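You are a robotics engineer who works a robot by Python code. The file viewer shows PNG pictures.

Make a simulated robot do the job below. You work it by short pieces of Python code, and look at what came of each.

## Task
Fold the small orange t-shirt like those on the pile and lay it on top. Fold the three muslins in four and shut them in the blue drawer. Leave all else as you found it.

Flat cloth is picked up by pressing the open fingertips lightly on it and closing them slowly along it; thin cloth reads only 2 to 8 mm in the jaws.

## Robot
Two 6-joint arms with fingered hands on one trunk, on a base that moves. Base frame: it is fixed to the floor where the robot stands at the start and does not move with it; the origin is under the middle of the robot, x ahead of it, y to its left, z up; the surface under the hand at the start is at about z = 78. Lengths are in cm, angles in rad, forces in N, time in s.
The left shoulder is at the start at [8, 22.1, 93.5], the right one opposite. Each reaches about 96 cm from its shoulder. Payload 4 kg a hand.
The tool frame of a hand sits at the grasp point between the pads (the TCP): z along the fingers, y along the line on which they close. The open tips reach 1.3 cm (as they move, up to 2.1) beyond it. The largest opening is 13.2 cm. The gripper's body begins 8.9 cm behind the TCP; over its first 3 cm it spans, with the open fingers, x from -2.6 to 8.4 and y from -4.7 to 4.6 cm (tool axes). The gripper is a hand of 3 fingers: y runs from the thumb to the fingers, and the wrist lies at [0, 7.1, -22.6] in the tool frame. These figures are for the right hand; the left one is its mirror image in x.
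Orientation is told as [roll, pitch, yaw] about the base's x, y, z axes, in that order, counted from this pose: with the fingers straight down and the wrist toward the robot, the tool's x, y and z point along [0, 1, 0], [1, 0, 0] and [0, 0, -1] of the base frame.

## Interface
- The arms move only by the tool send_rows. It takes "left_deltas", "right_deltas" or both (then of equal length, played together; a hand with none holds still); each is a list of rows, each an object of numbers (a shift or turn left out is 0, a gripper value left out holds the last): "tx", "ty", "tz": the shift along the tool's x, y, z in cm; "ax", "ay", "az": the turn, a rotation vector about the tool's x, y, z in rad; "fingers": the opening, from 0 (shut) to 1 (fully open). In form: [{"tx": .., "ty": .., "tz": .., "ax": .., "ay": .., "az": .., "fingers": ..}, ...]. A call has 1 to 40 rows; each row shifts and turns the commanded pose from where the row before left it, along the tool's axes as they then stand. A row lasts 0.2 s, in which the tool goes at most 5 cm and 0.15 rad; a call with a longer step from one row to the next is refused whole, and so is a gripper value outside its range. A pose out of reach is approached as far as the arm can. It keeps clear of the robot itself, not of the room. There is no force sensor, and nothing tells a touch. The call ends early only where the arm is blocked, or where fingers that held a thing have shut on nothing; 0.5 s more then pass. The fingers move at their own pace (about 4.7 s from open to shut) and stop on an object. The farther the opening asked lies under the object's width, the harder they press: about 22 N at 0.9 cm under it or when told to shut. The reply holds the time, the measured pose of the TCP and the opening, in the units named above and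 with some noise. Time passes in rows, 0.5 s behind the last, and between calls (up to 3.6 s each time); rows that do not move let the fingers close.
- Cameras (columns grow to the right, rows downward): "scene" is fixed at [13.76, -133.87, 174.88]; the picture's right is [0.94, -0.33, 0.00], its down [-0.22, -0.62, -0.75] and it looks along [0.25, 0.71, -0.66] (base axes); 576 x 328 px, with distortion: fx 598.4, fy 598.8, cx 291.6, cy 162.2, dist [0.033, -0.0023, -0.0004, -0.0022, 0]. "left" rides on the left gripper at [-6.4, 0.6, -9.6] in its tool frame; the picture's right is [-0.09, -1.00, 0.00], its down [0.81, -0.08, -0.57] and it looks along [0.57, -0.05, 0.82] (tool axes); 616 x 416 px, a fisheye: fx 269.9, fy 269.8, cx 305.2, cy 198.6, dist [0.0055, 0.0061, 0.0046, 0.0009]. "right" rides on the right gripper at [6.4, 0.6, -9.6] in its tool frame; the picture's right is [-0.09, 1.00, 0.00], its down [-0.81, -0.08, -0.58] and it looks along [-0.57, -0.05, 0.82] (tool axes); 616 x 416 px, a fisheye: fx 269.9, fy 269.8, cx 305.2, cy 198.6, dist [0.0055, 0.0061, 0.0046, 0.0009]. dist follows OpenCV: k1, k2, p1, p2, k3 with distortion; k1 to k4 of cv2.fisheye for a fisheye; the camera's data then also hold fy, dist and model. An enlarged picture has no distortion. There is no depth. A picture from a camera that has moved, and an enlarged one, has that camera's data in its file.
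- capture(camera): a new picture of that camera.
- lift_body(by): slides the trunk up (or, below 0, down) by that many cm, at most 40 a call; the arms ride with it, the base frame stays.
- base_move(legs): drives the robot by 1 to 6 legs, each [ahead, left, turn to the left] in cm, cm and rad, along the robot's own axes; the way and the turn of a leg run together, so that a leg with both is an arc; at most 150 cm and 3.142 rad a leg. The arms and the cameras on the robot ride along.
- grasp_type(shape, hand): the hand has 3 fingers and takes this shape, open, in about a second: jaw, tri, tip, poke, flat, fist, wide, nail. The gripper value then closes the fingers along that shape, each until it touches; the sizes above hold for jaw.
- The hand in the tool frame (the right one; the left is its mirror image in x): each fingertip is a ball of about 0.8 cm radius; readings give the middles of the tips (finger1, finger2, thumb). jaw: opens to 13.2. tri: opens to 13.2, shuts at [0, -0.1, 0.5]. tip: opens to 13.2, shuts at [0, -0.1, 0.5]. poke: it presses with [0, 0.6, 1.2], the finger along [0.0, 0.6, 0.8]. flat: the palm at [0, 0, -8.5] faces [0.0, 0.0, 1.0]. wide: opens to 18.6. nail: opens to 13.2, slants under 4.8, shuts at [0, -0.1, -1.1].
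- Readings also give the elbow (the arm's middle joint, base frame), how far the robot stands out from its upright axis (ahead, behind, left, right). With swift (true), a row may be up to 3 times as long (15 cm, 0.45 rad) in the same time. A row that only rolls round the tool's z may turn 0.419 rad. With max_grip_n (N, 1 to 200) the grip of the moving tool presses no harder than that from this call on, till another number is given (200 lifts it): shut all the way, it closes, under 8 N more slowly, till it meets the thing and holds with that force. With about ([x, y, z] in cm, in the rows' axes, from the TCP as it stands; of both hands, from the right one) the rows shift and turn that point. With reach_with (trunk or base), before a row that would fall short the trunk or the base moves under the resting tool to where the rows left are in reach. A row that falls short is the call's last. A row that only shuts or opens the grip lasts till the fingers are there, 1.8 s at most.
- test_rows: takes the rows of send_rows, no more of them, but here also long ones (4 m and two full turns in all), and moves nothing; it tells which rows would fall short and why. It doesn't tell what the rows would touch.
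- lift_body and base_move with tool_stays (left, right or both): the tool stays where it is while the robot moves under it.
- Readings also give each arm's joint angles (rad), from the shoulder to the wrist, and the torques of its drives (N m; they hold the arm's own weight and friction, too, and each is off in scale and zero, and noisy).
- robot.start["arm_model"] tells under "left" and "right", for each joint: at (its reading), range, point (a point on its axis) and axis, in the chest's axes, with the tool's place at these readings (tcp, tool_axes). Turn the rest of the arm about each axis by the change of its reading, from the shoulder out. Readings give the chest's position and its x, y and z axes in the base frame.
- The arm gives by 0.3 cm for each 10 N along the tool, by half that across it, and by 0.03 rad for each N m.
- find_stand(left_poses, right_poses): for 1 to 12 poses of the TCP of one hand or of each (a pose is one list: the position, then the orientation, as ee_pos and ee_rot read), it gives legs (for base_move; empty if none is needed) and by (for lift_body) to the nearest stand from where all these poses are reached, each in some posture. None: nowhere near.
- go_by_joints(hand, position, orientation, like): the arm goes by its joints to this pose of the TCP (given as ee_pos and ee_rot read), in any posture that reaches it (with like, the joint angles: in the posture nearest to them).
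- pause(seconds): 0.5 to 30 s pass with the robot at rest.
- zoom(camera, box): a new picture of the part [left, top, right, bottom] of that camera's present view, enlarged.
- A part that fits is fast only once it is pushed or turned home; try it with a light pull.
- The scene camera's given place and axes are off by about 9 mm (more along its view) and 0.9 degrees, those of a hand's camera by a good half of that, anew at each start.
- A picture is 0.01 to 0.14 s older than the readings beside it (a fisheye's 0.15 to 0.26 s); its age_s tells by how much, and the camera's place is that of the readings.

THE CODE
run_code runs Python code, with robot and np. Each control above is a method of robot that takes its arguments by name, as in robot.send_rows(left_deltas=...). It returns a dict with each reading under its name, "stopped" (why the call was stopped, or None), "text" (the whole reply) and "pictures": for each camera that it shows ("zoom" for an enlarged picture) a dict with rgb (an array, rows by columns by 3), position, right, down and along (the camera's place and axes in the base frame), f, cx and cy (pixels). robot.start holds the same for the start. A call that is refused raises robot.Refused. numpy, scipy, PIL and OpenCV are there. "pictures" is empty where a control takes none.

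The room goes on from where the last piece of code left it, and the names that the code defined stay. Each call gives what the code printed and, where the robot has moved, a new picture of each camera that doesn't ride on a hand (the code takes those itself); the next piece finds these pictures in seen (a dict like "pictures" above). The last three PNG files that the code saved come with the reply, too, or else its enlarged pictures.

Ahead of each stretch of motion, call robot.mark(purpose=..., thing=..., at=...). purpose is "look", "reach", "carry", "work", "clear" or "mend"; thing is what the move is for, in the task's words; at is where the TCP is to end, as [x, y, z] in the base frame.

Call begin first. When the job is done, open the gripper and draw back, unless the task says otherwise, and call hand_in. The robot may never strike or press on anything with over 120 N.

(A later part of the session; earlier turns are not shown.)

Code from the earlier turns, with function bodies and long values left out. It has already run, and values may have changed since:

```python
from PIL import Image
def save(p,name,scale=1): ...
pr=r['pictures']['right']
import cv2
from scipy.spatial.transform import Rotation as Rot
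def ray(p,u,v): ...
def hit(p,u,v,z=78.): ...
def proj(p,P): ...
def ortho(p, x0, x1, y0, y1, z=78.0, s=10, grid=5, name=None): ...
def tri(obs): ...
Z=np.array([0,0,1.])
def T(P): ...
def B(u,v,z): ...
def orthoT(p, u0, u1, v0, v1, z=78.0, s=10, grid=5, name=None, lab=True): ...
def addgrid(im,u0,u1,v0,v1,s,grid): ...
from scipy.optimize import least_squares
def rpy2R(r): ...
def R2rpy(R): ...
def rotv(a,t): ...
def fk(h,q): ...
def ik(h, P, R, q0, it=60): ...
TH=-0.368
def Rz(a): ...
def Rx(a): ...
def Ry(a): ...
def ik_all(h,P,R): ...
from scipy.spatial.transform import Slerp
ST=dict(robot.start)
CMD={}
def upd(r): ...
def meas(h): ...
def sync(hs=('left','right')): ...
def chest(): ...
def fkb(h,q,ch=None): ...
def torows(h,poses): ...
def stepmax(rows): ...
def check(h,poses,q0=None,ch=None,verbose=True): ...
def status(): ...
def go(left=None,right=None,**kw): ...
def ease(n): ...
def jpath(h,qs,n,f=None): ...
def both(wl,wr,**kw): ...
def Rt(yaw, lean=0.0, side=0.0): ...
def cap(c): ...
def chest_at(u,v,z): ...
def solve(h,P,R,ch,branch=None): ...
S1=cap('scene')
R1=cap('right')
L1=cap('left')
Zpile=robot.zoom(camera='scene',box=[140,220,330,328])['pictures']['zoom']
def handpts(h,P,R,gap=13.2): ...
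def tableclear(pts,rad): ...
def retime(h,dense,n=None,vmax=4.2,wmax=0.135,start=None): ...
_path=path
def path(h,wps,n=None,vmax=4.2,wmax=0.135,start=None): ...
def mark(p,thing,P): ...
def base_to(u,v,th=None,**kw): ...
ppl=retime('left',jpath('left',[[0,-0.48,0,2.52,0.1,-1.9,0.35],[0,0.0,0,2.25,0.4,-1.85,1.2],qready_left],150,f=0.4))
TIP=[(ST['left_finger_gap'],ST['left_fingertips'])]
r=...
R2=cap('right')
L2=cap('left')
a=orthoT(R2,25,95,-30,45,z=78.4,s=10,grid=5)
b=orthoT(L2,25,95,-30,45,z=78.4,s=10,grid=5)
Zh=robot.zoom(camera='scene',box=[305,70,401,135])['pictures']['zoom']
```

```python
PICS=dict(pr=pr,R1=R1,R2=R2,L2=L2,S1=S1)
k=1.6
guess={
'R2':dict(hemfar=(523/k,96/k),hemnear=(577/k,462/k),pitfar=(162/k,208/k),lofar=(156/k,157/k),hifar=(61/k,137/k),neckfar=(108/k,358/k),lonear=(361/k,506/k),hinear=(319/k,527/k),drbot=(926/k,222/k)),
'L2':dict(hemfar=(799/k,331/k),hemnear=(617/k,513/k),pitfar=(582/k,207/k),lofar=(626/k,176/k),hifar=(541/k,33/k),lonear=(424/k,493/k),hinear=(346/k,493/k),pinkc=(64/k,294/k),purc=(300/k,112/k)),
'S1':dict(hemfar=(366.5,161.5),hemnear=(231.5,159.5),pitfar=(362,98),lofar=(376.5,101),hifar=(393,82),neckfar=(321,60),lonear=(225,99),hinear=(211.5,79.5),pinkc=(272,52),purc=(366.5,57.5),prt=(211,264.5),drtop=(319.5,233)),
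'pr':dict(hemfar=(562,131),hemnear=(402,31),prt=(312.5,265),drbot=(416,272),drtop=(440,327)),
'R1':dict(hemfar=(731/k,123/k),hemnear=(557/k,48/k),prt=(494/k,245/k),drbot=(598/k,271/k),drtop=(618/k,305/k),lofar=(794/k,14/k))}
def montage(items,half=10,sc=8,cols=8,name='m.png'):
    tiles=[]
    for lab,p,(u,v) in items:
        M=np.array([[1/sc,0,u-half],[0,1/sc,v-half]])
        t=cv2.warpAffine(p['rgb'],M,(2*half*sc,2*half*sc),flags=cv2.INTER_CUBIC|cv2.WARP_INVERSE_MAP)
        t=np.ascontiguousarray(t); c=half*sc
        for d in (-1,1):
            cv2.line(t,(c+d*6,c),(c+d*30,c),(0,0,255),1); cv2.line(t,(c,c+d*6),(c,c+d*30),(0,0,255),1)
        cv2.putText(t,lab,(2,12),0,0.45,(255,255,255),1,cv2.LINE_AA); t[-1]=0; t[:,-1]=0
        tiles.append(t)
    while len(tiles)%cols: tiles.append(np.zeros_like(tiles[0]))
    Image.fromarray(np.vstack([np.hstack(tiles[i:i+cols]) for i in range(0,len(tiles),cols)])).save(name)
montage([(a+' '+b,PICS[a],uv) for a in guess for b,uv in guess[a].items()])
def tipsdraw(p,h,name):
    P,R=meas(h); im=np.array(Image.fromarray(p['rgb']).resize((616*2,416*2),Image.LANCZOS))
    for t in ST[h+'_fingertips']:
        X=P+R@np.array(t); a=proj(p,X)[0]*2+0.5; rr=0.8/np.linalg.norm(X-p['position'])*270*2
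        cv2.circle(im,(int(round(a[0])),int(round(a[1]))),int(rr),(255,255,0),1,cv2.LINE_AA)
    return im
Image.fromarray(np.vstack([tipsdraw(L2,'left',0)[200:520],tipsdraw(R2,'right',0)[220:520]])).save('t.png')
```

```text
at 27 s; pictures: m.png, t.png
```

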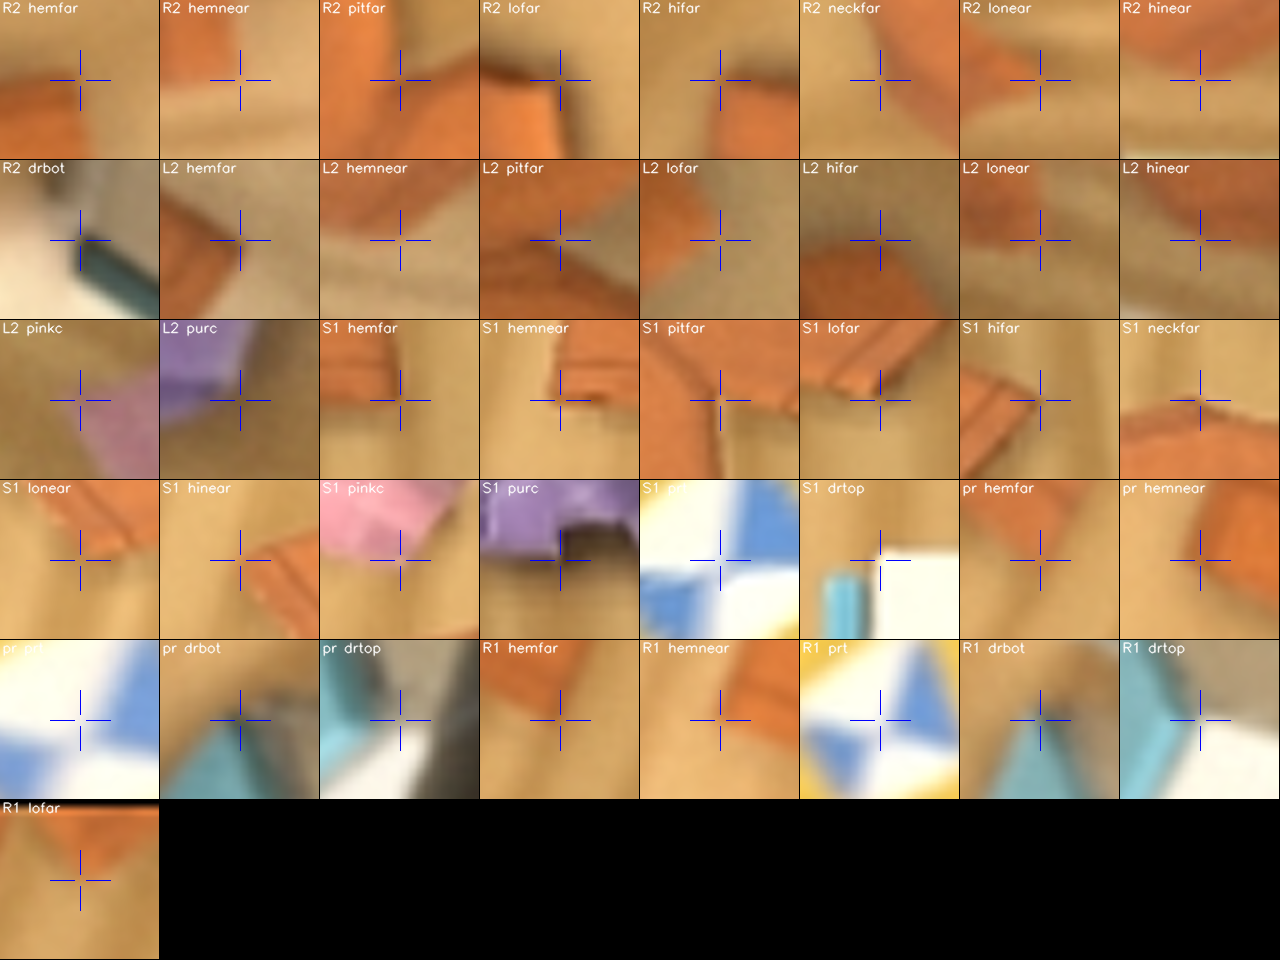

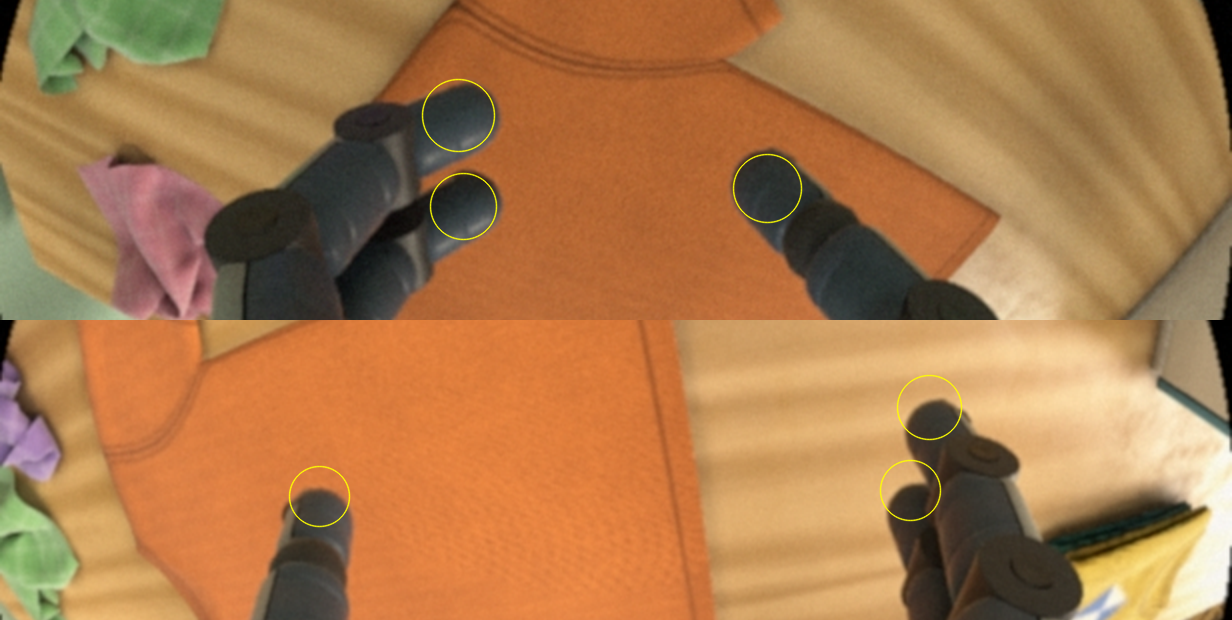

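```python
corr={'R2':dict(hemfar=(-4,-6),hemnear=(1,5),pitfar=(-2,0),lofar=(-4,5),hifar=(-2,-2),neckfar=(-2,0),lonear=(2,2),hinear=(-10,-3)),
'L2':dict(hemfar=(3,0),hemnear=(-15,-2),pitfar=(-25,-2),lofar=(2,-12),hifar=(5,-4),lonear=(5,12),hinear=(-20,8),pinkc=(-32,-12),purc=(-2,-15)),
'S1':dict(hemfar=(0,3),hemnear=(-9,4),pitfar=(-2,-2),lofar=(-3,-2),hifar=(0,-3),neckfar=(-4,-6),lonear=(10,0),hinear=(1,-5),pinkc=(-2,10),purc=(0,-3),prt=(4,7),drtop=(-6,-10)),
'pr':dict(hemfar=(10,5),hemnear=(-20,5),prt=(2,25),drbot=(-4,-8),drtop=(-5,2)),
'R1':dict(hemfar=(0,2),hemnear=(-2,0),prt=(-5,8),drbot=(-2,-10),drtop=(-2,-5),lofar=(5,-5))}
CAMOF=dict(pr='right',R1='right',R2='right',L2='left',S1='scene')
OBS=[(a,b,np.array(guess[a][b])+np.array(c)/8) for a in corr for b,c in corr[a].items()]
KN=[]  # known points: (pic, X, uv, sigma)
P,R=meas('left')
for t,o in zip(ST['left_fingertips'],[(1,1),(1,0),(0,-1)]):
    X=P+R@np.array(t); KN.append(('L2',X,proj(L2,X)[0]+o,1.5))
P,R=meas('right')
for t,o in zip(ST['right_fingertips'],[(4,12),(3,11.5),(0.5,12)]):
    X=P+R@np.array(t); KN.append(('R2',X,proj(R2,X)[0]+o,1.5))
def fixp(p,c):
    A=np.stack([p['right'],p['down'],p['along']],1); q=dict(p)
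    q['position']=np.array(p['position'])+A@c[:3]; A2=A@Rot.from_rotvec(c[3:]).as_matrix()
    q['right'],q['down'],q['along']=A2.T; return q
PLANE=['hemfar','hemnear','pitfar','lofar','hifar','neckfar','lonear','hinear']
def bundle():
    names=sorted({b for a,b,_ in OBS}); cams=['left','right','scene']
    X0=[tri([(PICS[a],*uv) for a,b,uv in OBS if b==n])[0] for n in names]
    def res(x):
        c=dict(zip(cams,x[:18].reshape(3,6))); X=dict(zip(names,x[19:].reshape(-1,3))); r=[]
        F={a:fixp(PICS[a],c[CAMOF[a]]) for a in PICS}
        for a,b,uv in OBS: r+=list((proj(F[a],X[b])[0]-uv)/(0.5 if CAMOF[a]=='scene' else 0.8))
        for a,Xk,uv,s in KN: r+=list((proj(F[a],Xk)[0]-uv)/s)
        for n in PLANE: r.append((X[n][2]-x[18])/0.08)
        for n in cams:
            s=1 if n=='scene' else 0.6
            r+=list(c[n][:3]/(0.9*s))+list(c[n][3:]/(0.016*s))
        return np.array(r)
    o=least_squares(res,np.r_[np.zeros(18),78.3,np.ravel(X0)],loss='soft_l1',f_scale=2)
    cov=np.linalg.inv(o.jac.T@o.jac)
    print('cost',o.cost,'n',len(o.fun),'plane z %.2f +- %.2f'%(o.x[18],np.sqrt(cov[18,18])))
    for n,c in zip(cams,o.x[:18].reshape(3,6)): print(n,c)
    return dict(zip(cams,o.x[:18].reshape(3,6))),dict(zip(names,o.x[19:].reshape(-1,3))),o
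CAL,FX,o=bundle()
for n in FX: print(n,T(FX[n]))
print(np.round(o.fun[:2*len(OBS)+12],1))
Image.fromarray(Zh['rgb']).resize((1152,int(Zh['rgb'].shape[0]*2)),Image.LANCZOS).save('z1.png')
im=np.array(Image.open('z1.png')); Zf=fixp(Zh,CAL['scene'])
for t in ST['right_fingertips']:
    X=P+R@np.array(t); a=proj(Zf,X)[0]*2+0.5; rr=0.8/np.linalg.norm(X-Zf['position'])*Zf['f']*2
    cv2.circle(im,(int(round(a[0])),int(round(a[1]))),int(rr),(255,255,0),1,cv2.LINE_AA)
Image.fromarray(im).save('z1.png')
```

```text
cost 183.89893676532657 n 118 plane z 78.64 +- 0.11
left [-0.181 -0.083  0.209 -0.007  0.008  0.027]
right [-0.148 -0.566  0.088 -0.002  0.003  0.001]
scene [ 0.292  1.271 -1.259 -0.012 -0.008  0.013]
drbot [ 62.46 -48.33  78.58]
drtop [ 62.91 -47.64  91.29]
hemfar [ 74.82 -13.66  78.61]
hemnear [ 41.78 -13.5   78.62]
hifar [84.42 19.63 78.69]
hinear [32.87 20.68 78.66]
lofar [78.8  10.77 78.67]
lonear [38.05 11.34 78.68]
neckfar [64.05 31.53 78.62]
pinkc [47.66 60.25 75.57]
pitfar [75.24 12.52 78.54]
prt [ 42.03 -48.17  81.69]
purc [75.45 31.22 79.97]
[  0.3   0.9   1.2  -0.7  -0.9   0.7  -0.4  -0.4  -0.2  -0.1  -0.7   1.8   0.5  -1.1  -0.3  -0.3  -0.4  -1.3   0.3  -0.1   0.5   0.7  -0.5   0.1  -0.7   0.5
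  -0.7   0.2  -0.9   1.    3.6  -1.1   0.7  -1.1   0.7  -1.2  -0.2  -0.7   1.1  -0.   -0.5   0.9   1.2   2.    0.8   1.1  -0.    0.2   0.2   1.7  -0.5 -63.8
 -13.7  -1.2  -0.4  -0.    0.    0.1   0.1   1.    0.3  -0.8  -0.3  -0.2  -0.4   0.2  -0.4   0.4  -0.4   0.2  -0.5   0.3   1.8   0.4   0.7  -0.3   0.7  -0.7
   0.1   0.8  -1.    0.3  -0.2   1.4   1.9  -0.8  -0.4  -0.2  -0.4  -0.5   0.2  -0.7]
at 27 s; pictures: z1.png
```

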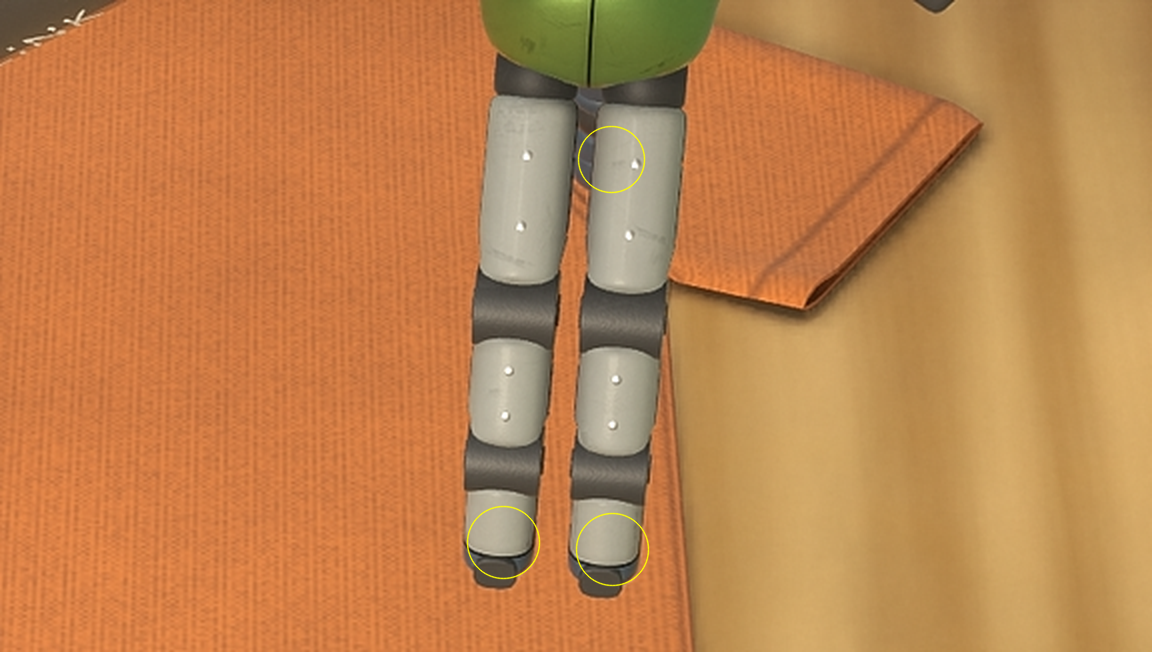

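```python
OBS=[o_ for o_ in OBS if o_[1]!='pinkc']
PICS['Zh']=Zh; CAMOF['Zh']='scene'
tp=[P+R@np.array(t) for t in ST['right_fingertips'][:2]]
tp.sort(key=lambda X:proj(Zh,X)[0][0])
KN+= [('Zh',tp[0],np.array([498,548])/2-0.25,2.5),('Zh',tp[1],np.array([606,556])/2-0.25,2.5)]
CAL,FX,o=bundle()
for n in FX: print(n,T(FX[n]))
def cap(c):
    return fixp(robot.capture(camera=c)['pictures'][c],CAL[c])
def zoom(c,box):
    return fixp(robot.zoom(camera=c,box=[int(round(b)) for b in box])['pictures']['zoom'],CAL[c])
S1f=fixp(S1,CAL['scene']); Zpf=fixp(Zpile,CAL['scene'])
orthoT(Zpf,25,70,-65,-30,z=81.7,s=20,grid=5,name='o1.png')
orthoT(S1f,20,105,-25,75,z=78.5,s=11,grid=5,name='o2.png')
orthoT(fixp(pr,CAL['right']),25,70,-70,-30,z=81.7,s=20,grid=5,name='o3.png')
```

```text
cost 49.10240872903695 n 118 plane z 78.51 +- 0.10
left [-0.041 -0.025  0.019 -0.003 -0.001  0.02 ]
right [-0.172 -0.578  0.086 -0.001  0.003  0.001]
scene [ 0.296  0.165 -1.774 -0.02  -0.008  0.012]
drbot [ 62.41 -48.24  78.58]
drtop [ 62.92 -47.51  91.34]
hemfar [ 74.88 -13.62  78.48]
hemnear [ 41.78 -13.45  78.5 ]
hifar [84.51 19.8  78.55]
hinear [32.75 20.76 78.55]
lofar [78.86 10.88 78.54]
lonear [37.96 11.39 78.56]
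neckfar [64.09 31.49 78.49]
pitfar [75.27 12.63 78.41]
prt [ 41.98 -48.09  81.7 ]
purc [75.3  31.68 79.45]
at 27 s; pictures: o1.png, o2.png, o3.png
```

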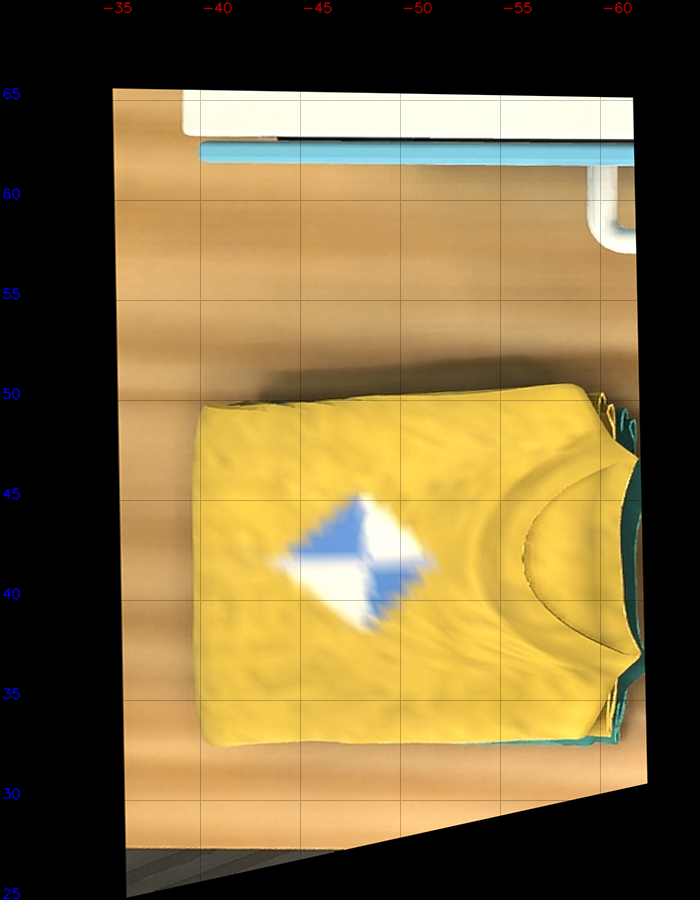

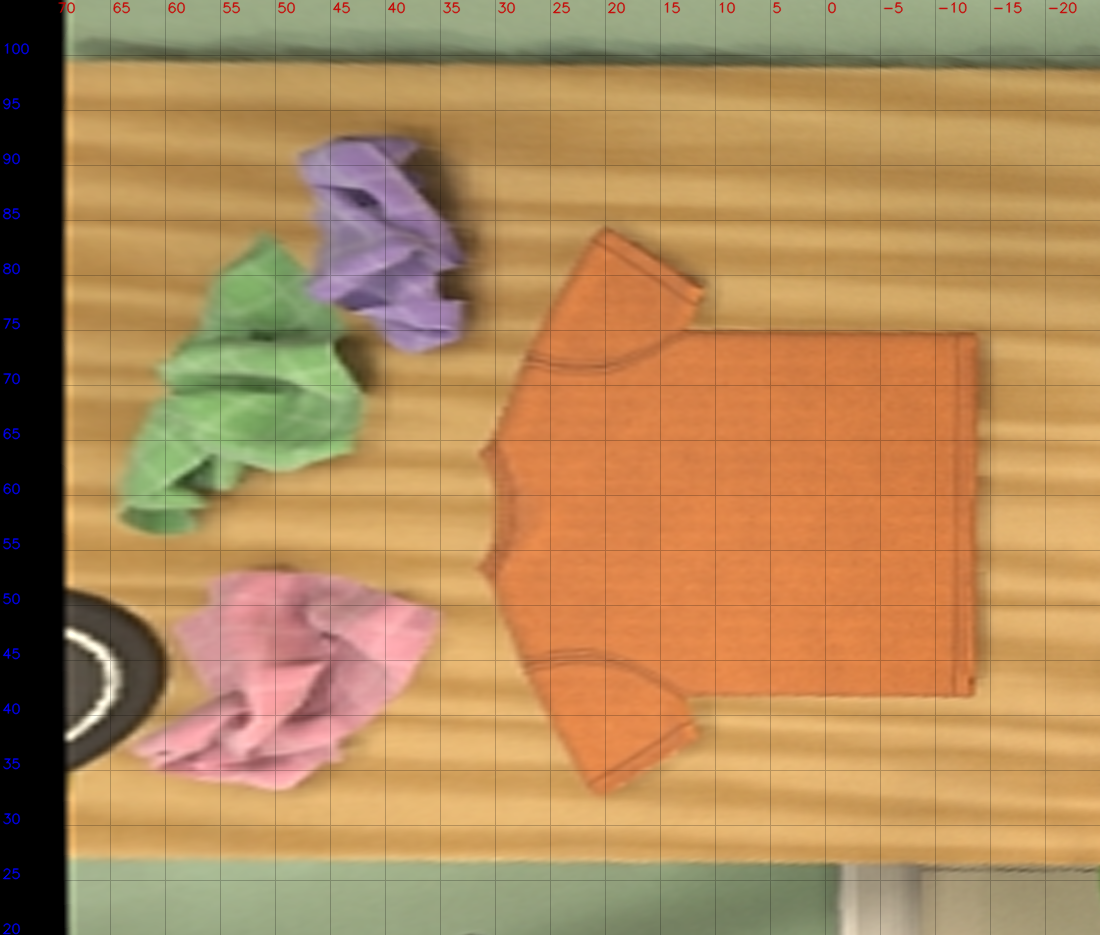

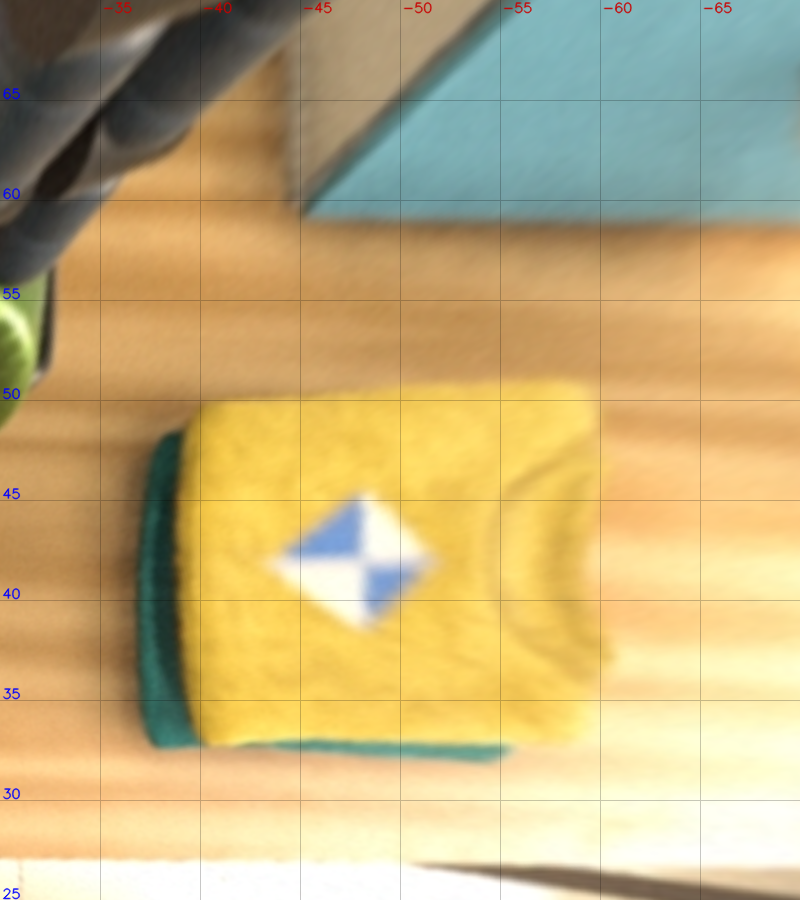

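```python
def F(gap): return gap/13.2
GL=(80.6,18.3,2.1); GR=(73.4,-10.2,-1.65)
wl=[(B(GL[0],GL[1],84),Rt(GL[2]),F(3.6)),(B(GL[0],GL[1],80.3),Rt(GL[2]),F(3.6))]
wr=[(B(GR[0],GR[1],84),Rt(GR[2]),F(3.6)),(B(GR[0],GR[1],80.3),Rt(GR[2]),F(3.6))]
a=path('left',wl,n=15); b=path('right',wr,n=15)
check('left',a); check('right',b)
mark('reach','orange t-shirt',B(GR[0],GR[1],79.5))
r=go(left=a,right=b); status()
def tq(): print('tqL',ST['left_joint torques'],'tqR',ST['right_joint torques']); print('tipsL',ST['left_fingertips'],'tipsR',ST['right_fingertips'])
tq()
def hands(name='h.png',s=1.3):
    global LL,RR
    LL=cap('left'); RR=cap('right')
    save(np.hstack([LL['rgb'],RR['rgb']]),name,s)
hands()
z=zoom('scene',[310,115,406,175]); save(z,'z1.png',1.6)
```

```text
left maxerr 0.02 margins [1.81 1.58 1.04 2.2  0.24 0.82] dq 0.04 elbow zmin 104.0 qend [-0.06  0.57  0.    1.08  0.59 -1.27  2.09]
right maxerr 0.02 margins [1.84 1.59 0.9  2.11 0.08 0.99] dq 0.03 elbow zmin 101.2 qend [ 0.01  0.44  0.    1.29  0.7  -1.65  1.72]
left T [80.66 18.29 80.28] err [ 0.06 -0.01 -0.02] rot err 0.003 gap 3.6 q [-0.06  0.56  0.    1.1   0.59 -1.27  2.1 ]
right T [ 73.4  -10.22  80.28] err [ 0.   -0.02 -0.02] rot err 0.009 gap 3.6 q [ 0.01  0.44  0.    1.3   0.7  -1.66  1.73]
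t 30.4 chest [ 11.48   5.86 133.47] stopped None
tqL [-0.64, 17.13, -1.22, 7.32, 0.33, 0.17, -0.02] tqR [0.33, 17.08, -0.26, 6.64, 0.35, 0.14, -0.08]
tipsL [[-1.16, 2.68, 0.56], [1.13, 2.62, 0.5], [-0.03, -2.64, 0.46]] tipsR [[1.17, 2.63, 0.59], [-1.21, 2.59, 0.54], [0.03, -2.68, 0.4]]
at 30 s; pictures: scene, h.png, z1.png
```

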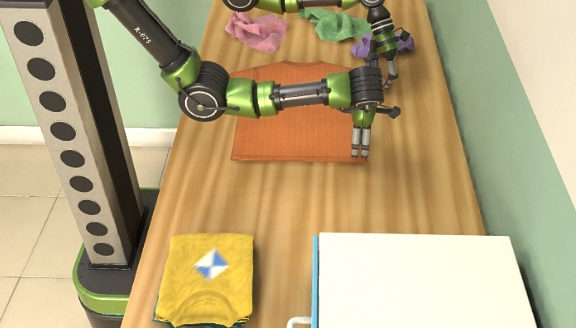

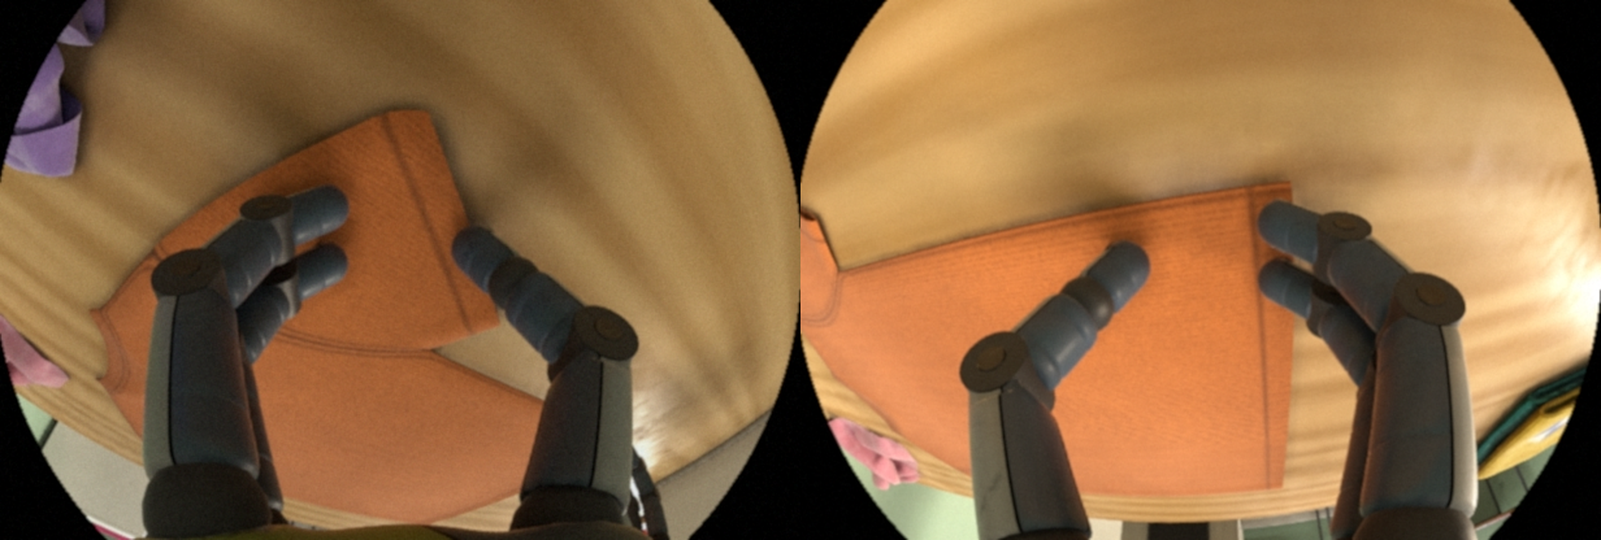

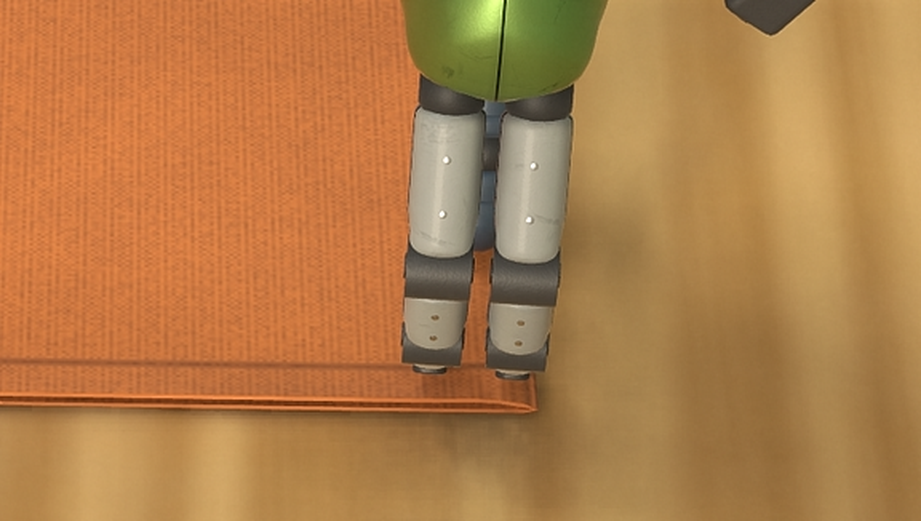

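```python
def dz(h,d,n=2,f=None):
    P,R=CMD[h]; return [(P+Z*d*(i+1)/n,R,f) for i in range(n)]
r=go(left=dz('left',-0.9),right=dz('right',-0.9)); status(); tq()
hands()
z=zoom('scene',[310,115,406,175]); save(z,'z1.png',1.6)
```

```text
left T [80.65 18.27 79.61] err [ 0.05 -0.03  0.21] rot err 0.005 gap 3.64 q [-0.06  0.57  0.    1.07  0.59 -1.25  2.08]
right T [ 73.37 -10.2   79.5 ] err [-0.03  0.    0.1 ] rot err 0.008 gap 3.62 q [ 0.01  0.44  0.    1.28  0.7  -1.64  1.72]
t 31.3 chest [ 11.36   5.86 133.48] stopped None
tqL [-0.29, 15.87, -1.01, 5.03, 0.18, 0.09, -0.05] tqR [-0.1, 16.31, -0.51, 6.0, 0.22, 0.05, -0.13]
tipsL [[-1.16, 2.68, 0.56], [1.13, 2.62, 0.5], [-0.03, -2.64, 0.46]] tipsR [[1.17, 2.63, 0.59], [-1.21, 2.59, 0.54], [0.03, -2.68, 0.4]]
at 31 s; pictures: scene, h.png, z1.png
```

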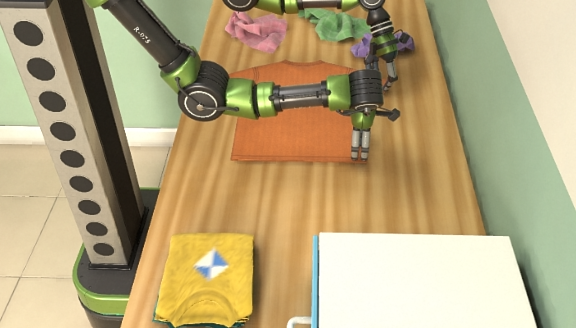

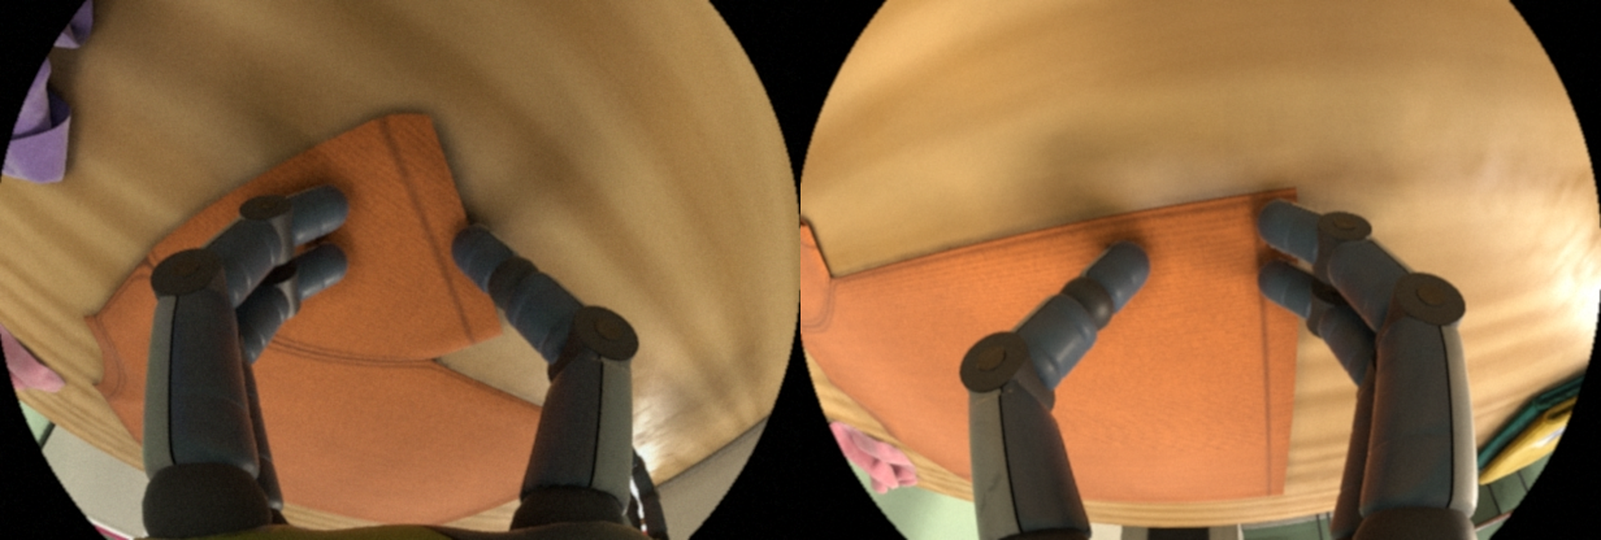

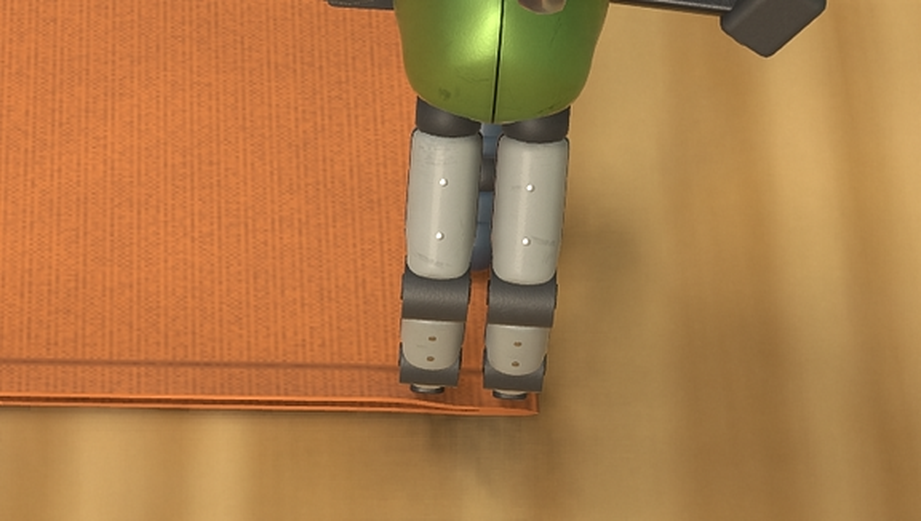

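```python
def pinch(h,g0,sh,step=0.5,start=None,hold=2):
    # close from g0; sh=+1: the two fingers stay still, -1: the thumb stays still, 0: symmetric
    P,R=start or CMD[h]; y=R[:,1].copy(); out=[]; g=g0
    while g>0.01:
        g=max(g-step,0) if g>1.9 else max(g-0.56,0)
        out.append((P+y*sh*(g0-g)/2,R,F(g) if g>1.35 else 0.))
    return out+[(out[-1][0],R,0.)]*hold
r=go(left=pinch('left',3.6,+1),right=pinch('right',3.6,-1)); status(); tq()
hands()
z=zoom('scene',[310,115,406,175]); save(z,'z1.png',1.6)
```

```text
left T [79.7  19.81 79.42] err [ 0.01 -0.05  0.02] rot err 0.003 gap 0.36 q [-0.03  0.53  0.    1.13  0.6  -1.28  2.07]
right T [73.53 -8.4  79.44] err [-0.02  0.    0.04] rot err 0.009 gap 0.7 q [-0.02  0.44  0.    1.27  0.7  -1.62  1.74]
t 33.7 chest [ 11.46   5.86 133.47] stopped None
tqL [-0.63, 16.7, -1.13, 6.97, 0.21, 0.18, -0.03] tqR [0.03, 16.73, -0.27, 6.57, 0.36, 0.04, -0.08]
tipsL [[-1.21, 0.5, 0.21], [1.23, 0.38, 0.19], [0.05, -0.01, -0.09]] tipsR [[1.18, 0.64, 0.34], [-1.2, 0.71, 0.33], [-0.05, -0.3, -0.15]]
at 34 s; pictures: scene, h.png, z1.png
```

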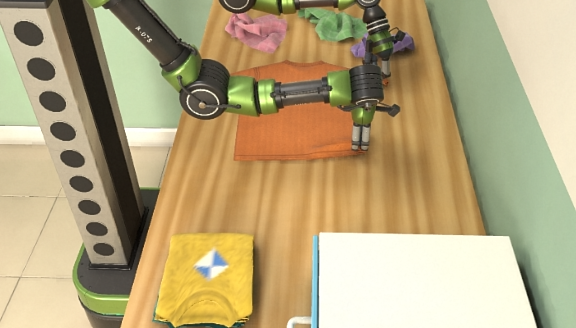

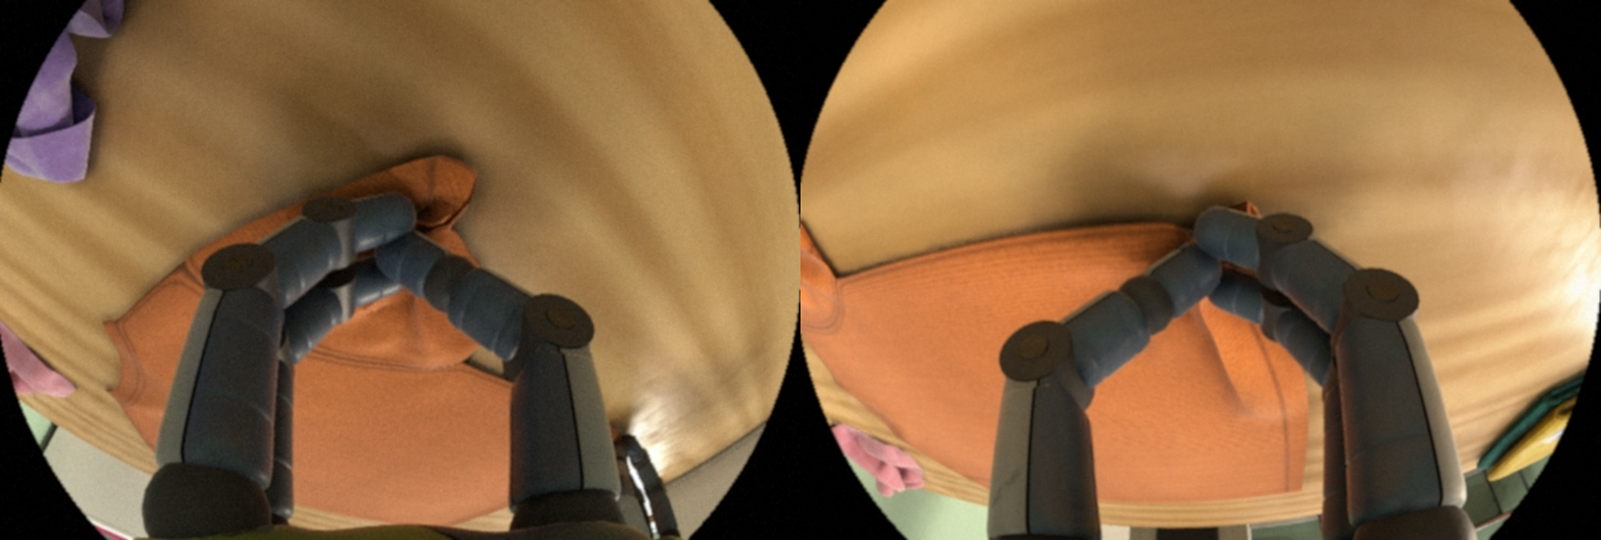

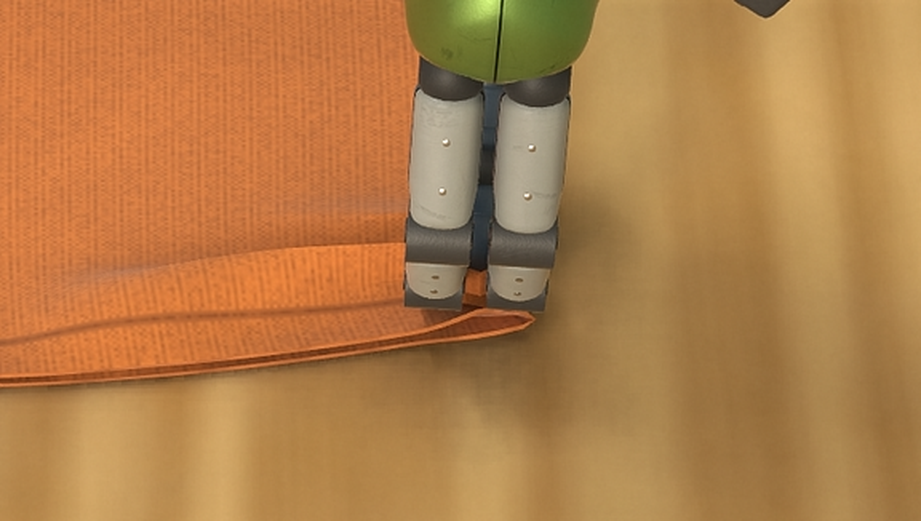

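```python
def arc(h,p1,hgt,o0,o1,n=40,s0=0.,s1=1.,p0=None):
    # half ellipse in the table frame from the commanded place to p1; o0,o1=(yaw,lean,side)
    p0=np.array(T(CMD[h][0]) if p0 is None else p0,float); p1=np.array(p1,float); out=[]
    for s in np.linspace(s0,s1,n+1)[1:]:
        w=0.55*(1-np.cos(np.pi*s))/2+0.45*s
        p=p0+(p1-p0)*w; p[2]+=hgt*np.sin(np.pi*s)
        o=np.array(o0)*(1-s)+np.array(o1)*s
        out.append((B(*p),Rt(*o),None))
    return out
pL0=T(CMD['left'][0]); pR0=T(CMD['right'][0])
AL=dict(p1=(56.5,19.0,81.3),hgt=9.5,o0=(2.1,0,0),o1=(1.55,0.75,0),p0=pL0)
AR=dict(p1=(62.3,-10.4,81.2),hgt=4.6,o0=(-1.65,0,0),o1=(-1.57,0.75,0),p0=pR0)
a=retime('left',arc('left',s1=0.8,**AL),n=13); b=retime('right',arc('right',s1=0.8,**AR),n=13)
check('left',a); check('right',b); print(stepmax(torows('left',a)))
mark('work','orange t-shirt',B(*AR['p1']))
r=go(left=a,right=b); status(); tq()
hands()
z=zoom('scene',[230,60,406,175]); save(z,'z1.png',2)
```

```text
left maxerr 0.01 margins [1.81 0.89 0.37 2.18 0.51 0.94] dq 0.14 elbow zmin 95.8 qend [-0.06 -0.26  0.    2.2   0.68 -1.29  1.53]
right maxerr 0.01 margins [1.84 1.   0.55 2.12 0.39 1.28] dq 0.10 elbow zmin 95.8 qend [ 0.03 -0.15  0.    2.02  0.74 -1.35  1.36]
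(np.float64(2.33), np.float64(0.072))
STOPPED stopped in row 12 (left hand): the held thing left the tool; the commanded pose is now the measured one
time_s: 36.6
left_ee_pos: [63.69, -4.08, 87.55]
left_ee_rot: [-0.565, 0.063, 1.297]
left_finger_gap: 0.0
left_shape: jaw
left_fingertips: [[-1.13, 0.39, 0.59], [1.18, 0.42, 0.48], [-0.02, -0.3, 0.44]]
left_joint angles: [-0.056, -0.208, 0.0, 2.189, 0.679, -1.342, 1.595]
left_joint torques: [-0.06, 2.88, -1.0, 6.62, 0.44, 0.6, -0.14]
left_elbow: [24.29, 20.8, 96.0]
right_ee_pos: [56.52, -32.5, 83.96]
right_ee_rot: [0.564, 0.01, -1.958]
right_finger_gap: 0.68
right_shape: jaw
right_fingertips: [[1.15, 0.49, 0.3], [-1.2, 0.71, 0.33], [-0.05, -0.3, -0.15]]
right_joint angles: [0.019, -0.113, 0.0, 2.005, 0.724, -1.386, 1.414]
right_joint torques: [0.03, 7.47, -0.06, 7.43, 0.26, 0.46, -0.21]
right_elbow: [11.4, -21.8, 95.8]
left joints allow a turn about the tool's z of: [0.873, -1.047]
right joints allow a turn about the tool's z of: [1.222, -1.047]
trunk travel left (down, up): [-58.7, 25.3]
robot x, y, heading: [12.46, 1.52, -0.375]
stands out: [56.0, 29.0, 30.0, 29.0]
chest position: [12.57, 1.45, 133.47]
chest axes: [[0.9313, -0.3641, -0.0013], [0.3641, 0.9313, 0.0], [0.0012, -0.0005, 1.0]]
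stopped in row 12 (left hand): the held thing left the tool; the commanded pose is now the measured one
left T [60.89 19.11 87.55] err [0. 0. 0.] rot err 0.000 gap 0.0 q [-0.06 -0.21  0.    2.19  0.68 -1.34  1.6 ]
right T [64.43 -9.99 83.96] err [0. 0. 0.] rot err 0.000 gap 0.68 q [ 0.02 -0.11  0.    2.    0.72 -1.39  1.41]
t 36.6 chest [ 11.21   5.87 133.47] stopped stopped in row 12 (left hand): the held thing left the tool; the commanded pose is now the measured one
tqL [-0.06, 2.88, -1.0, 6.62, 0.44, 0.6, -0.14] tqR [0.03, 7.47, -0.06, 7.43, 0.26, 0.46, -0.21]
tipsL [[-1.13, 0.39, 0.59], [1.18, 0.42, 0.48], [-0.02, -0.3, 0.44]] tipsR [[1.15, 0.49, 0.3], [-1.2, 0.71, 0.33], [-0.05, -0.3, -0.15]]
at 37 s; pictures: scene, h.png, z1.png
```

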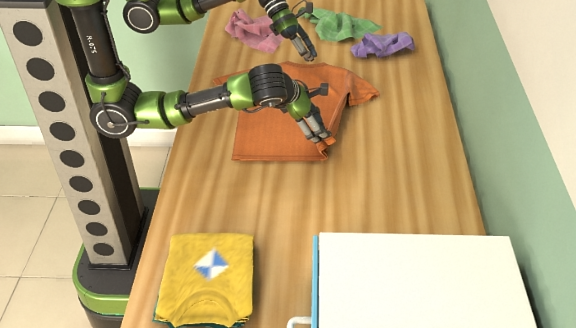

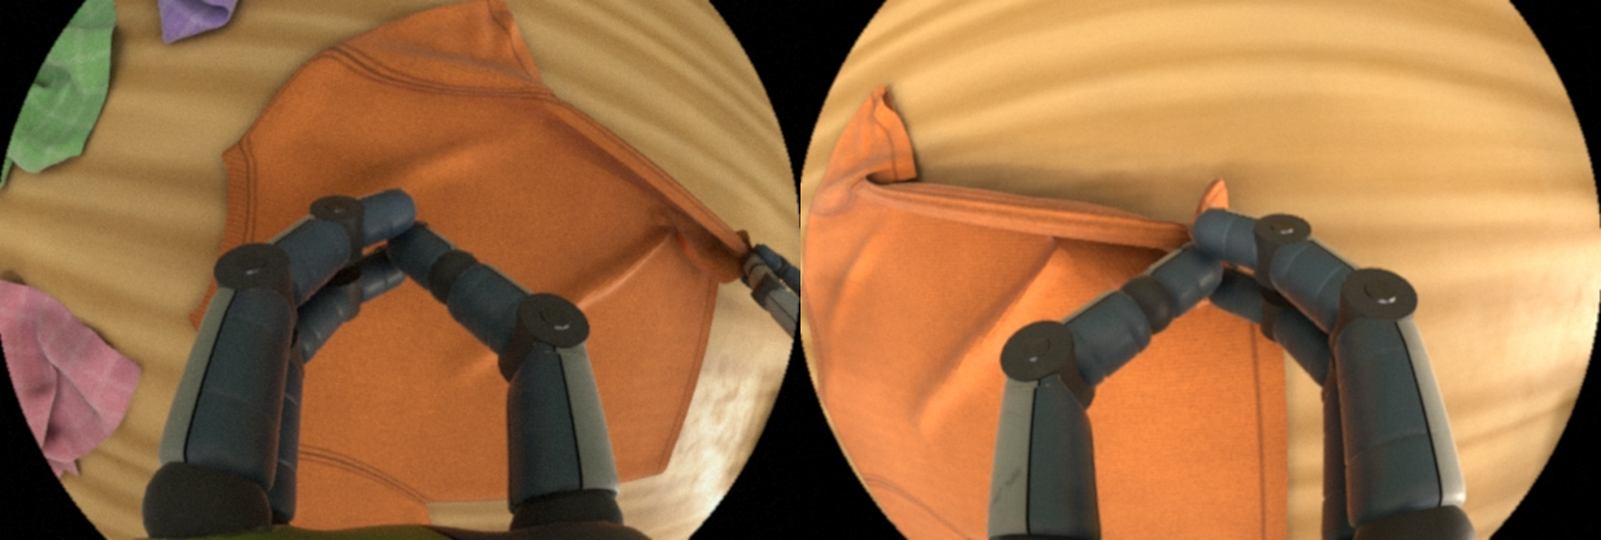

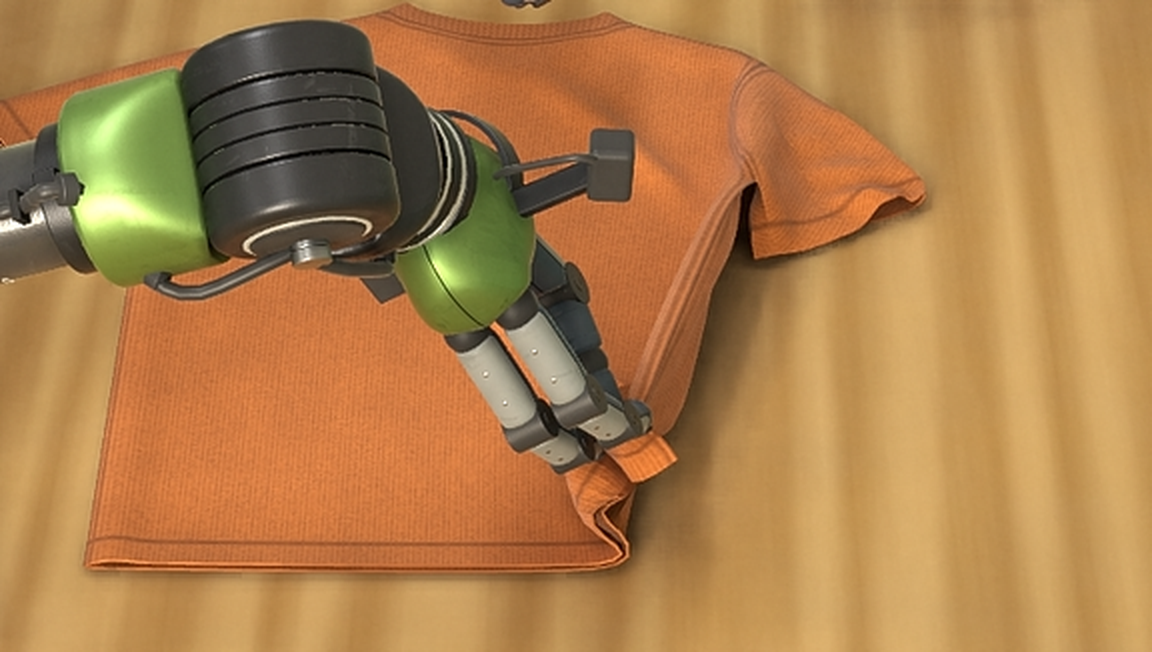

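```python
SS=cap('scene'); z=zoom('scene',[300,50,400,120]); save(z,'z1.png',1.8)
a=orthoT(LL,50,90,-5,40,z=78.5,s=15,grid=5); b=orthoT(z,50,90,-5,40,z=78.5,s=15,grid=5)
Image.fromarray(np.hstack([a,b])).save('o1.png')
orthoT(RR,50,90,-20,35,z=78.5,s=15,grid=5,name='o2.png')
```

```text
at 39 s; pictures: z1.png, o1.png, o2.png
```

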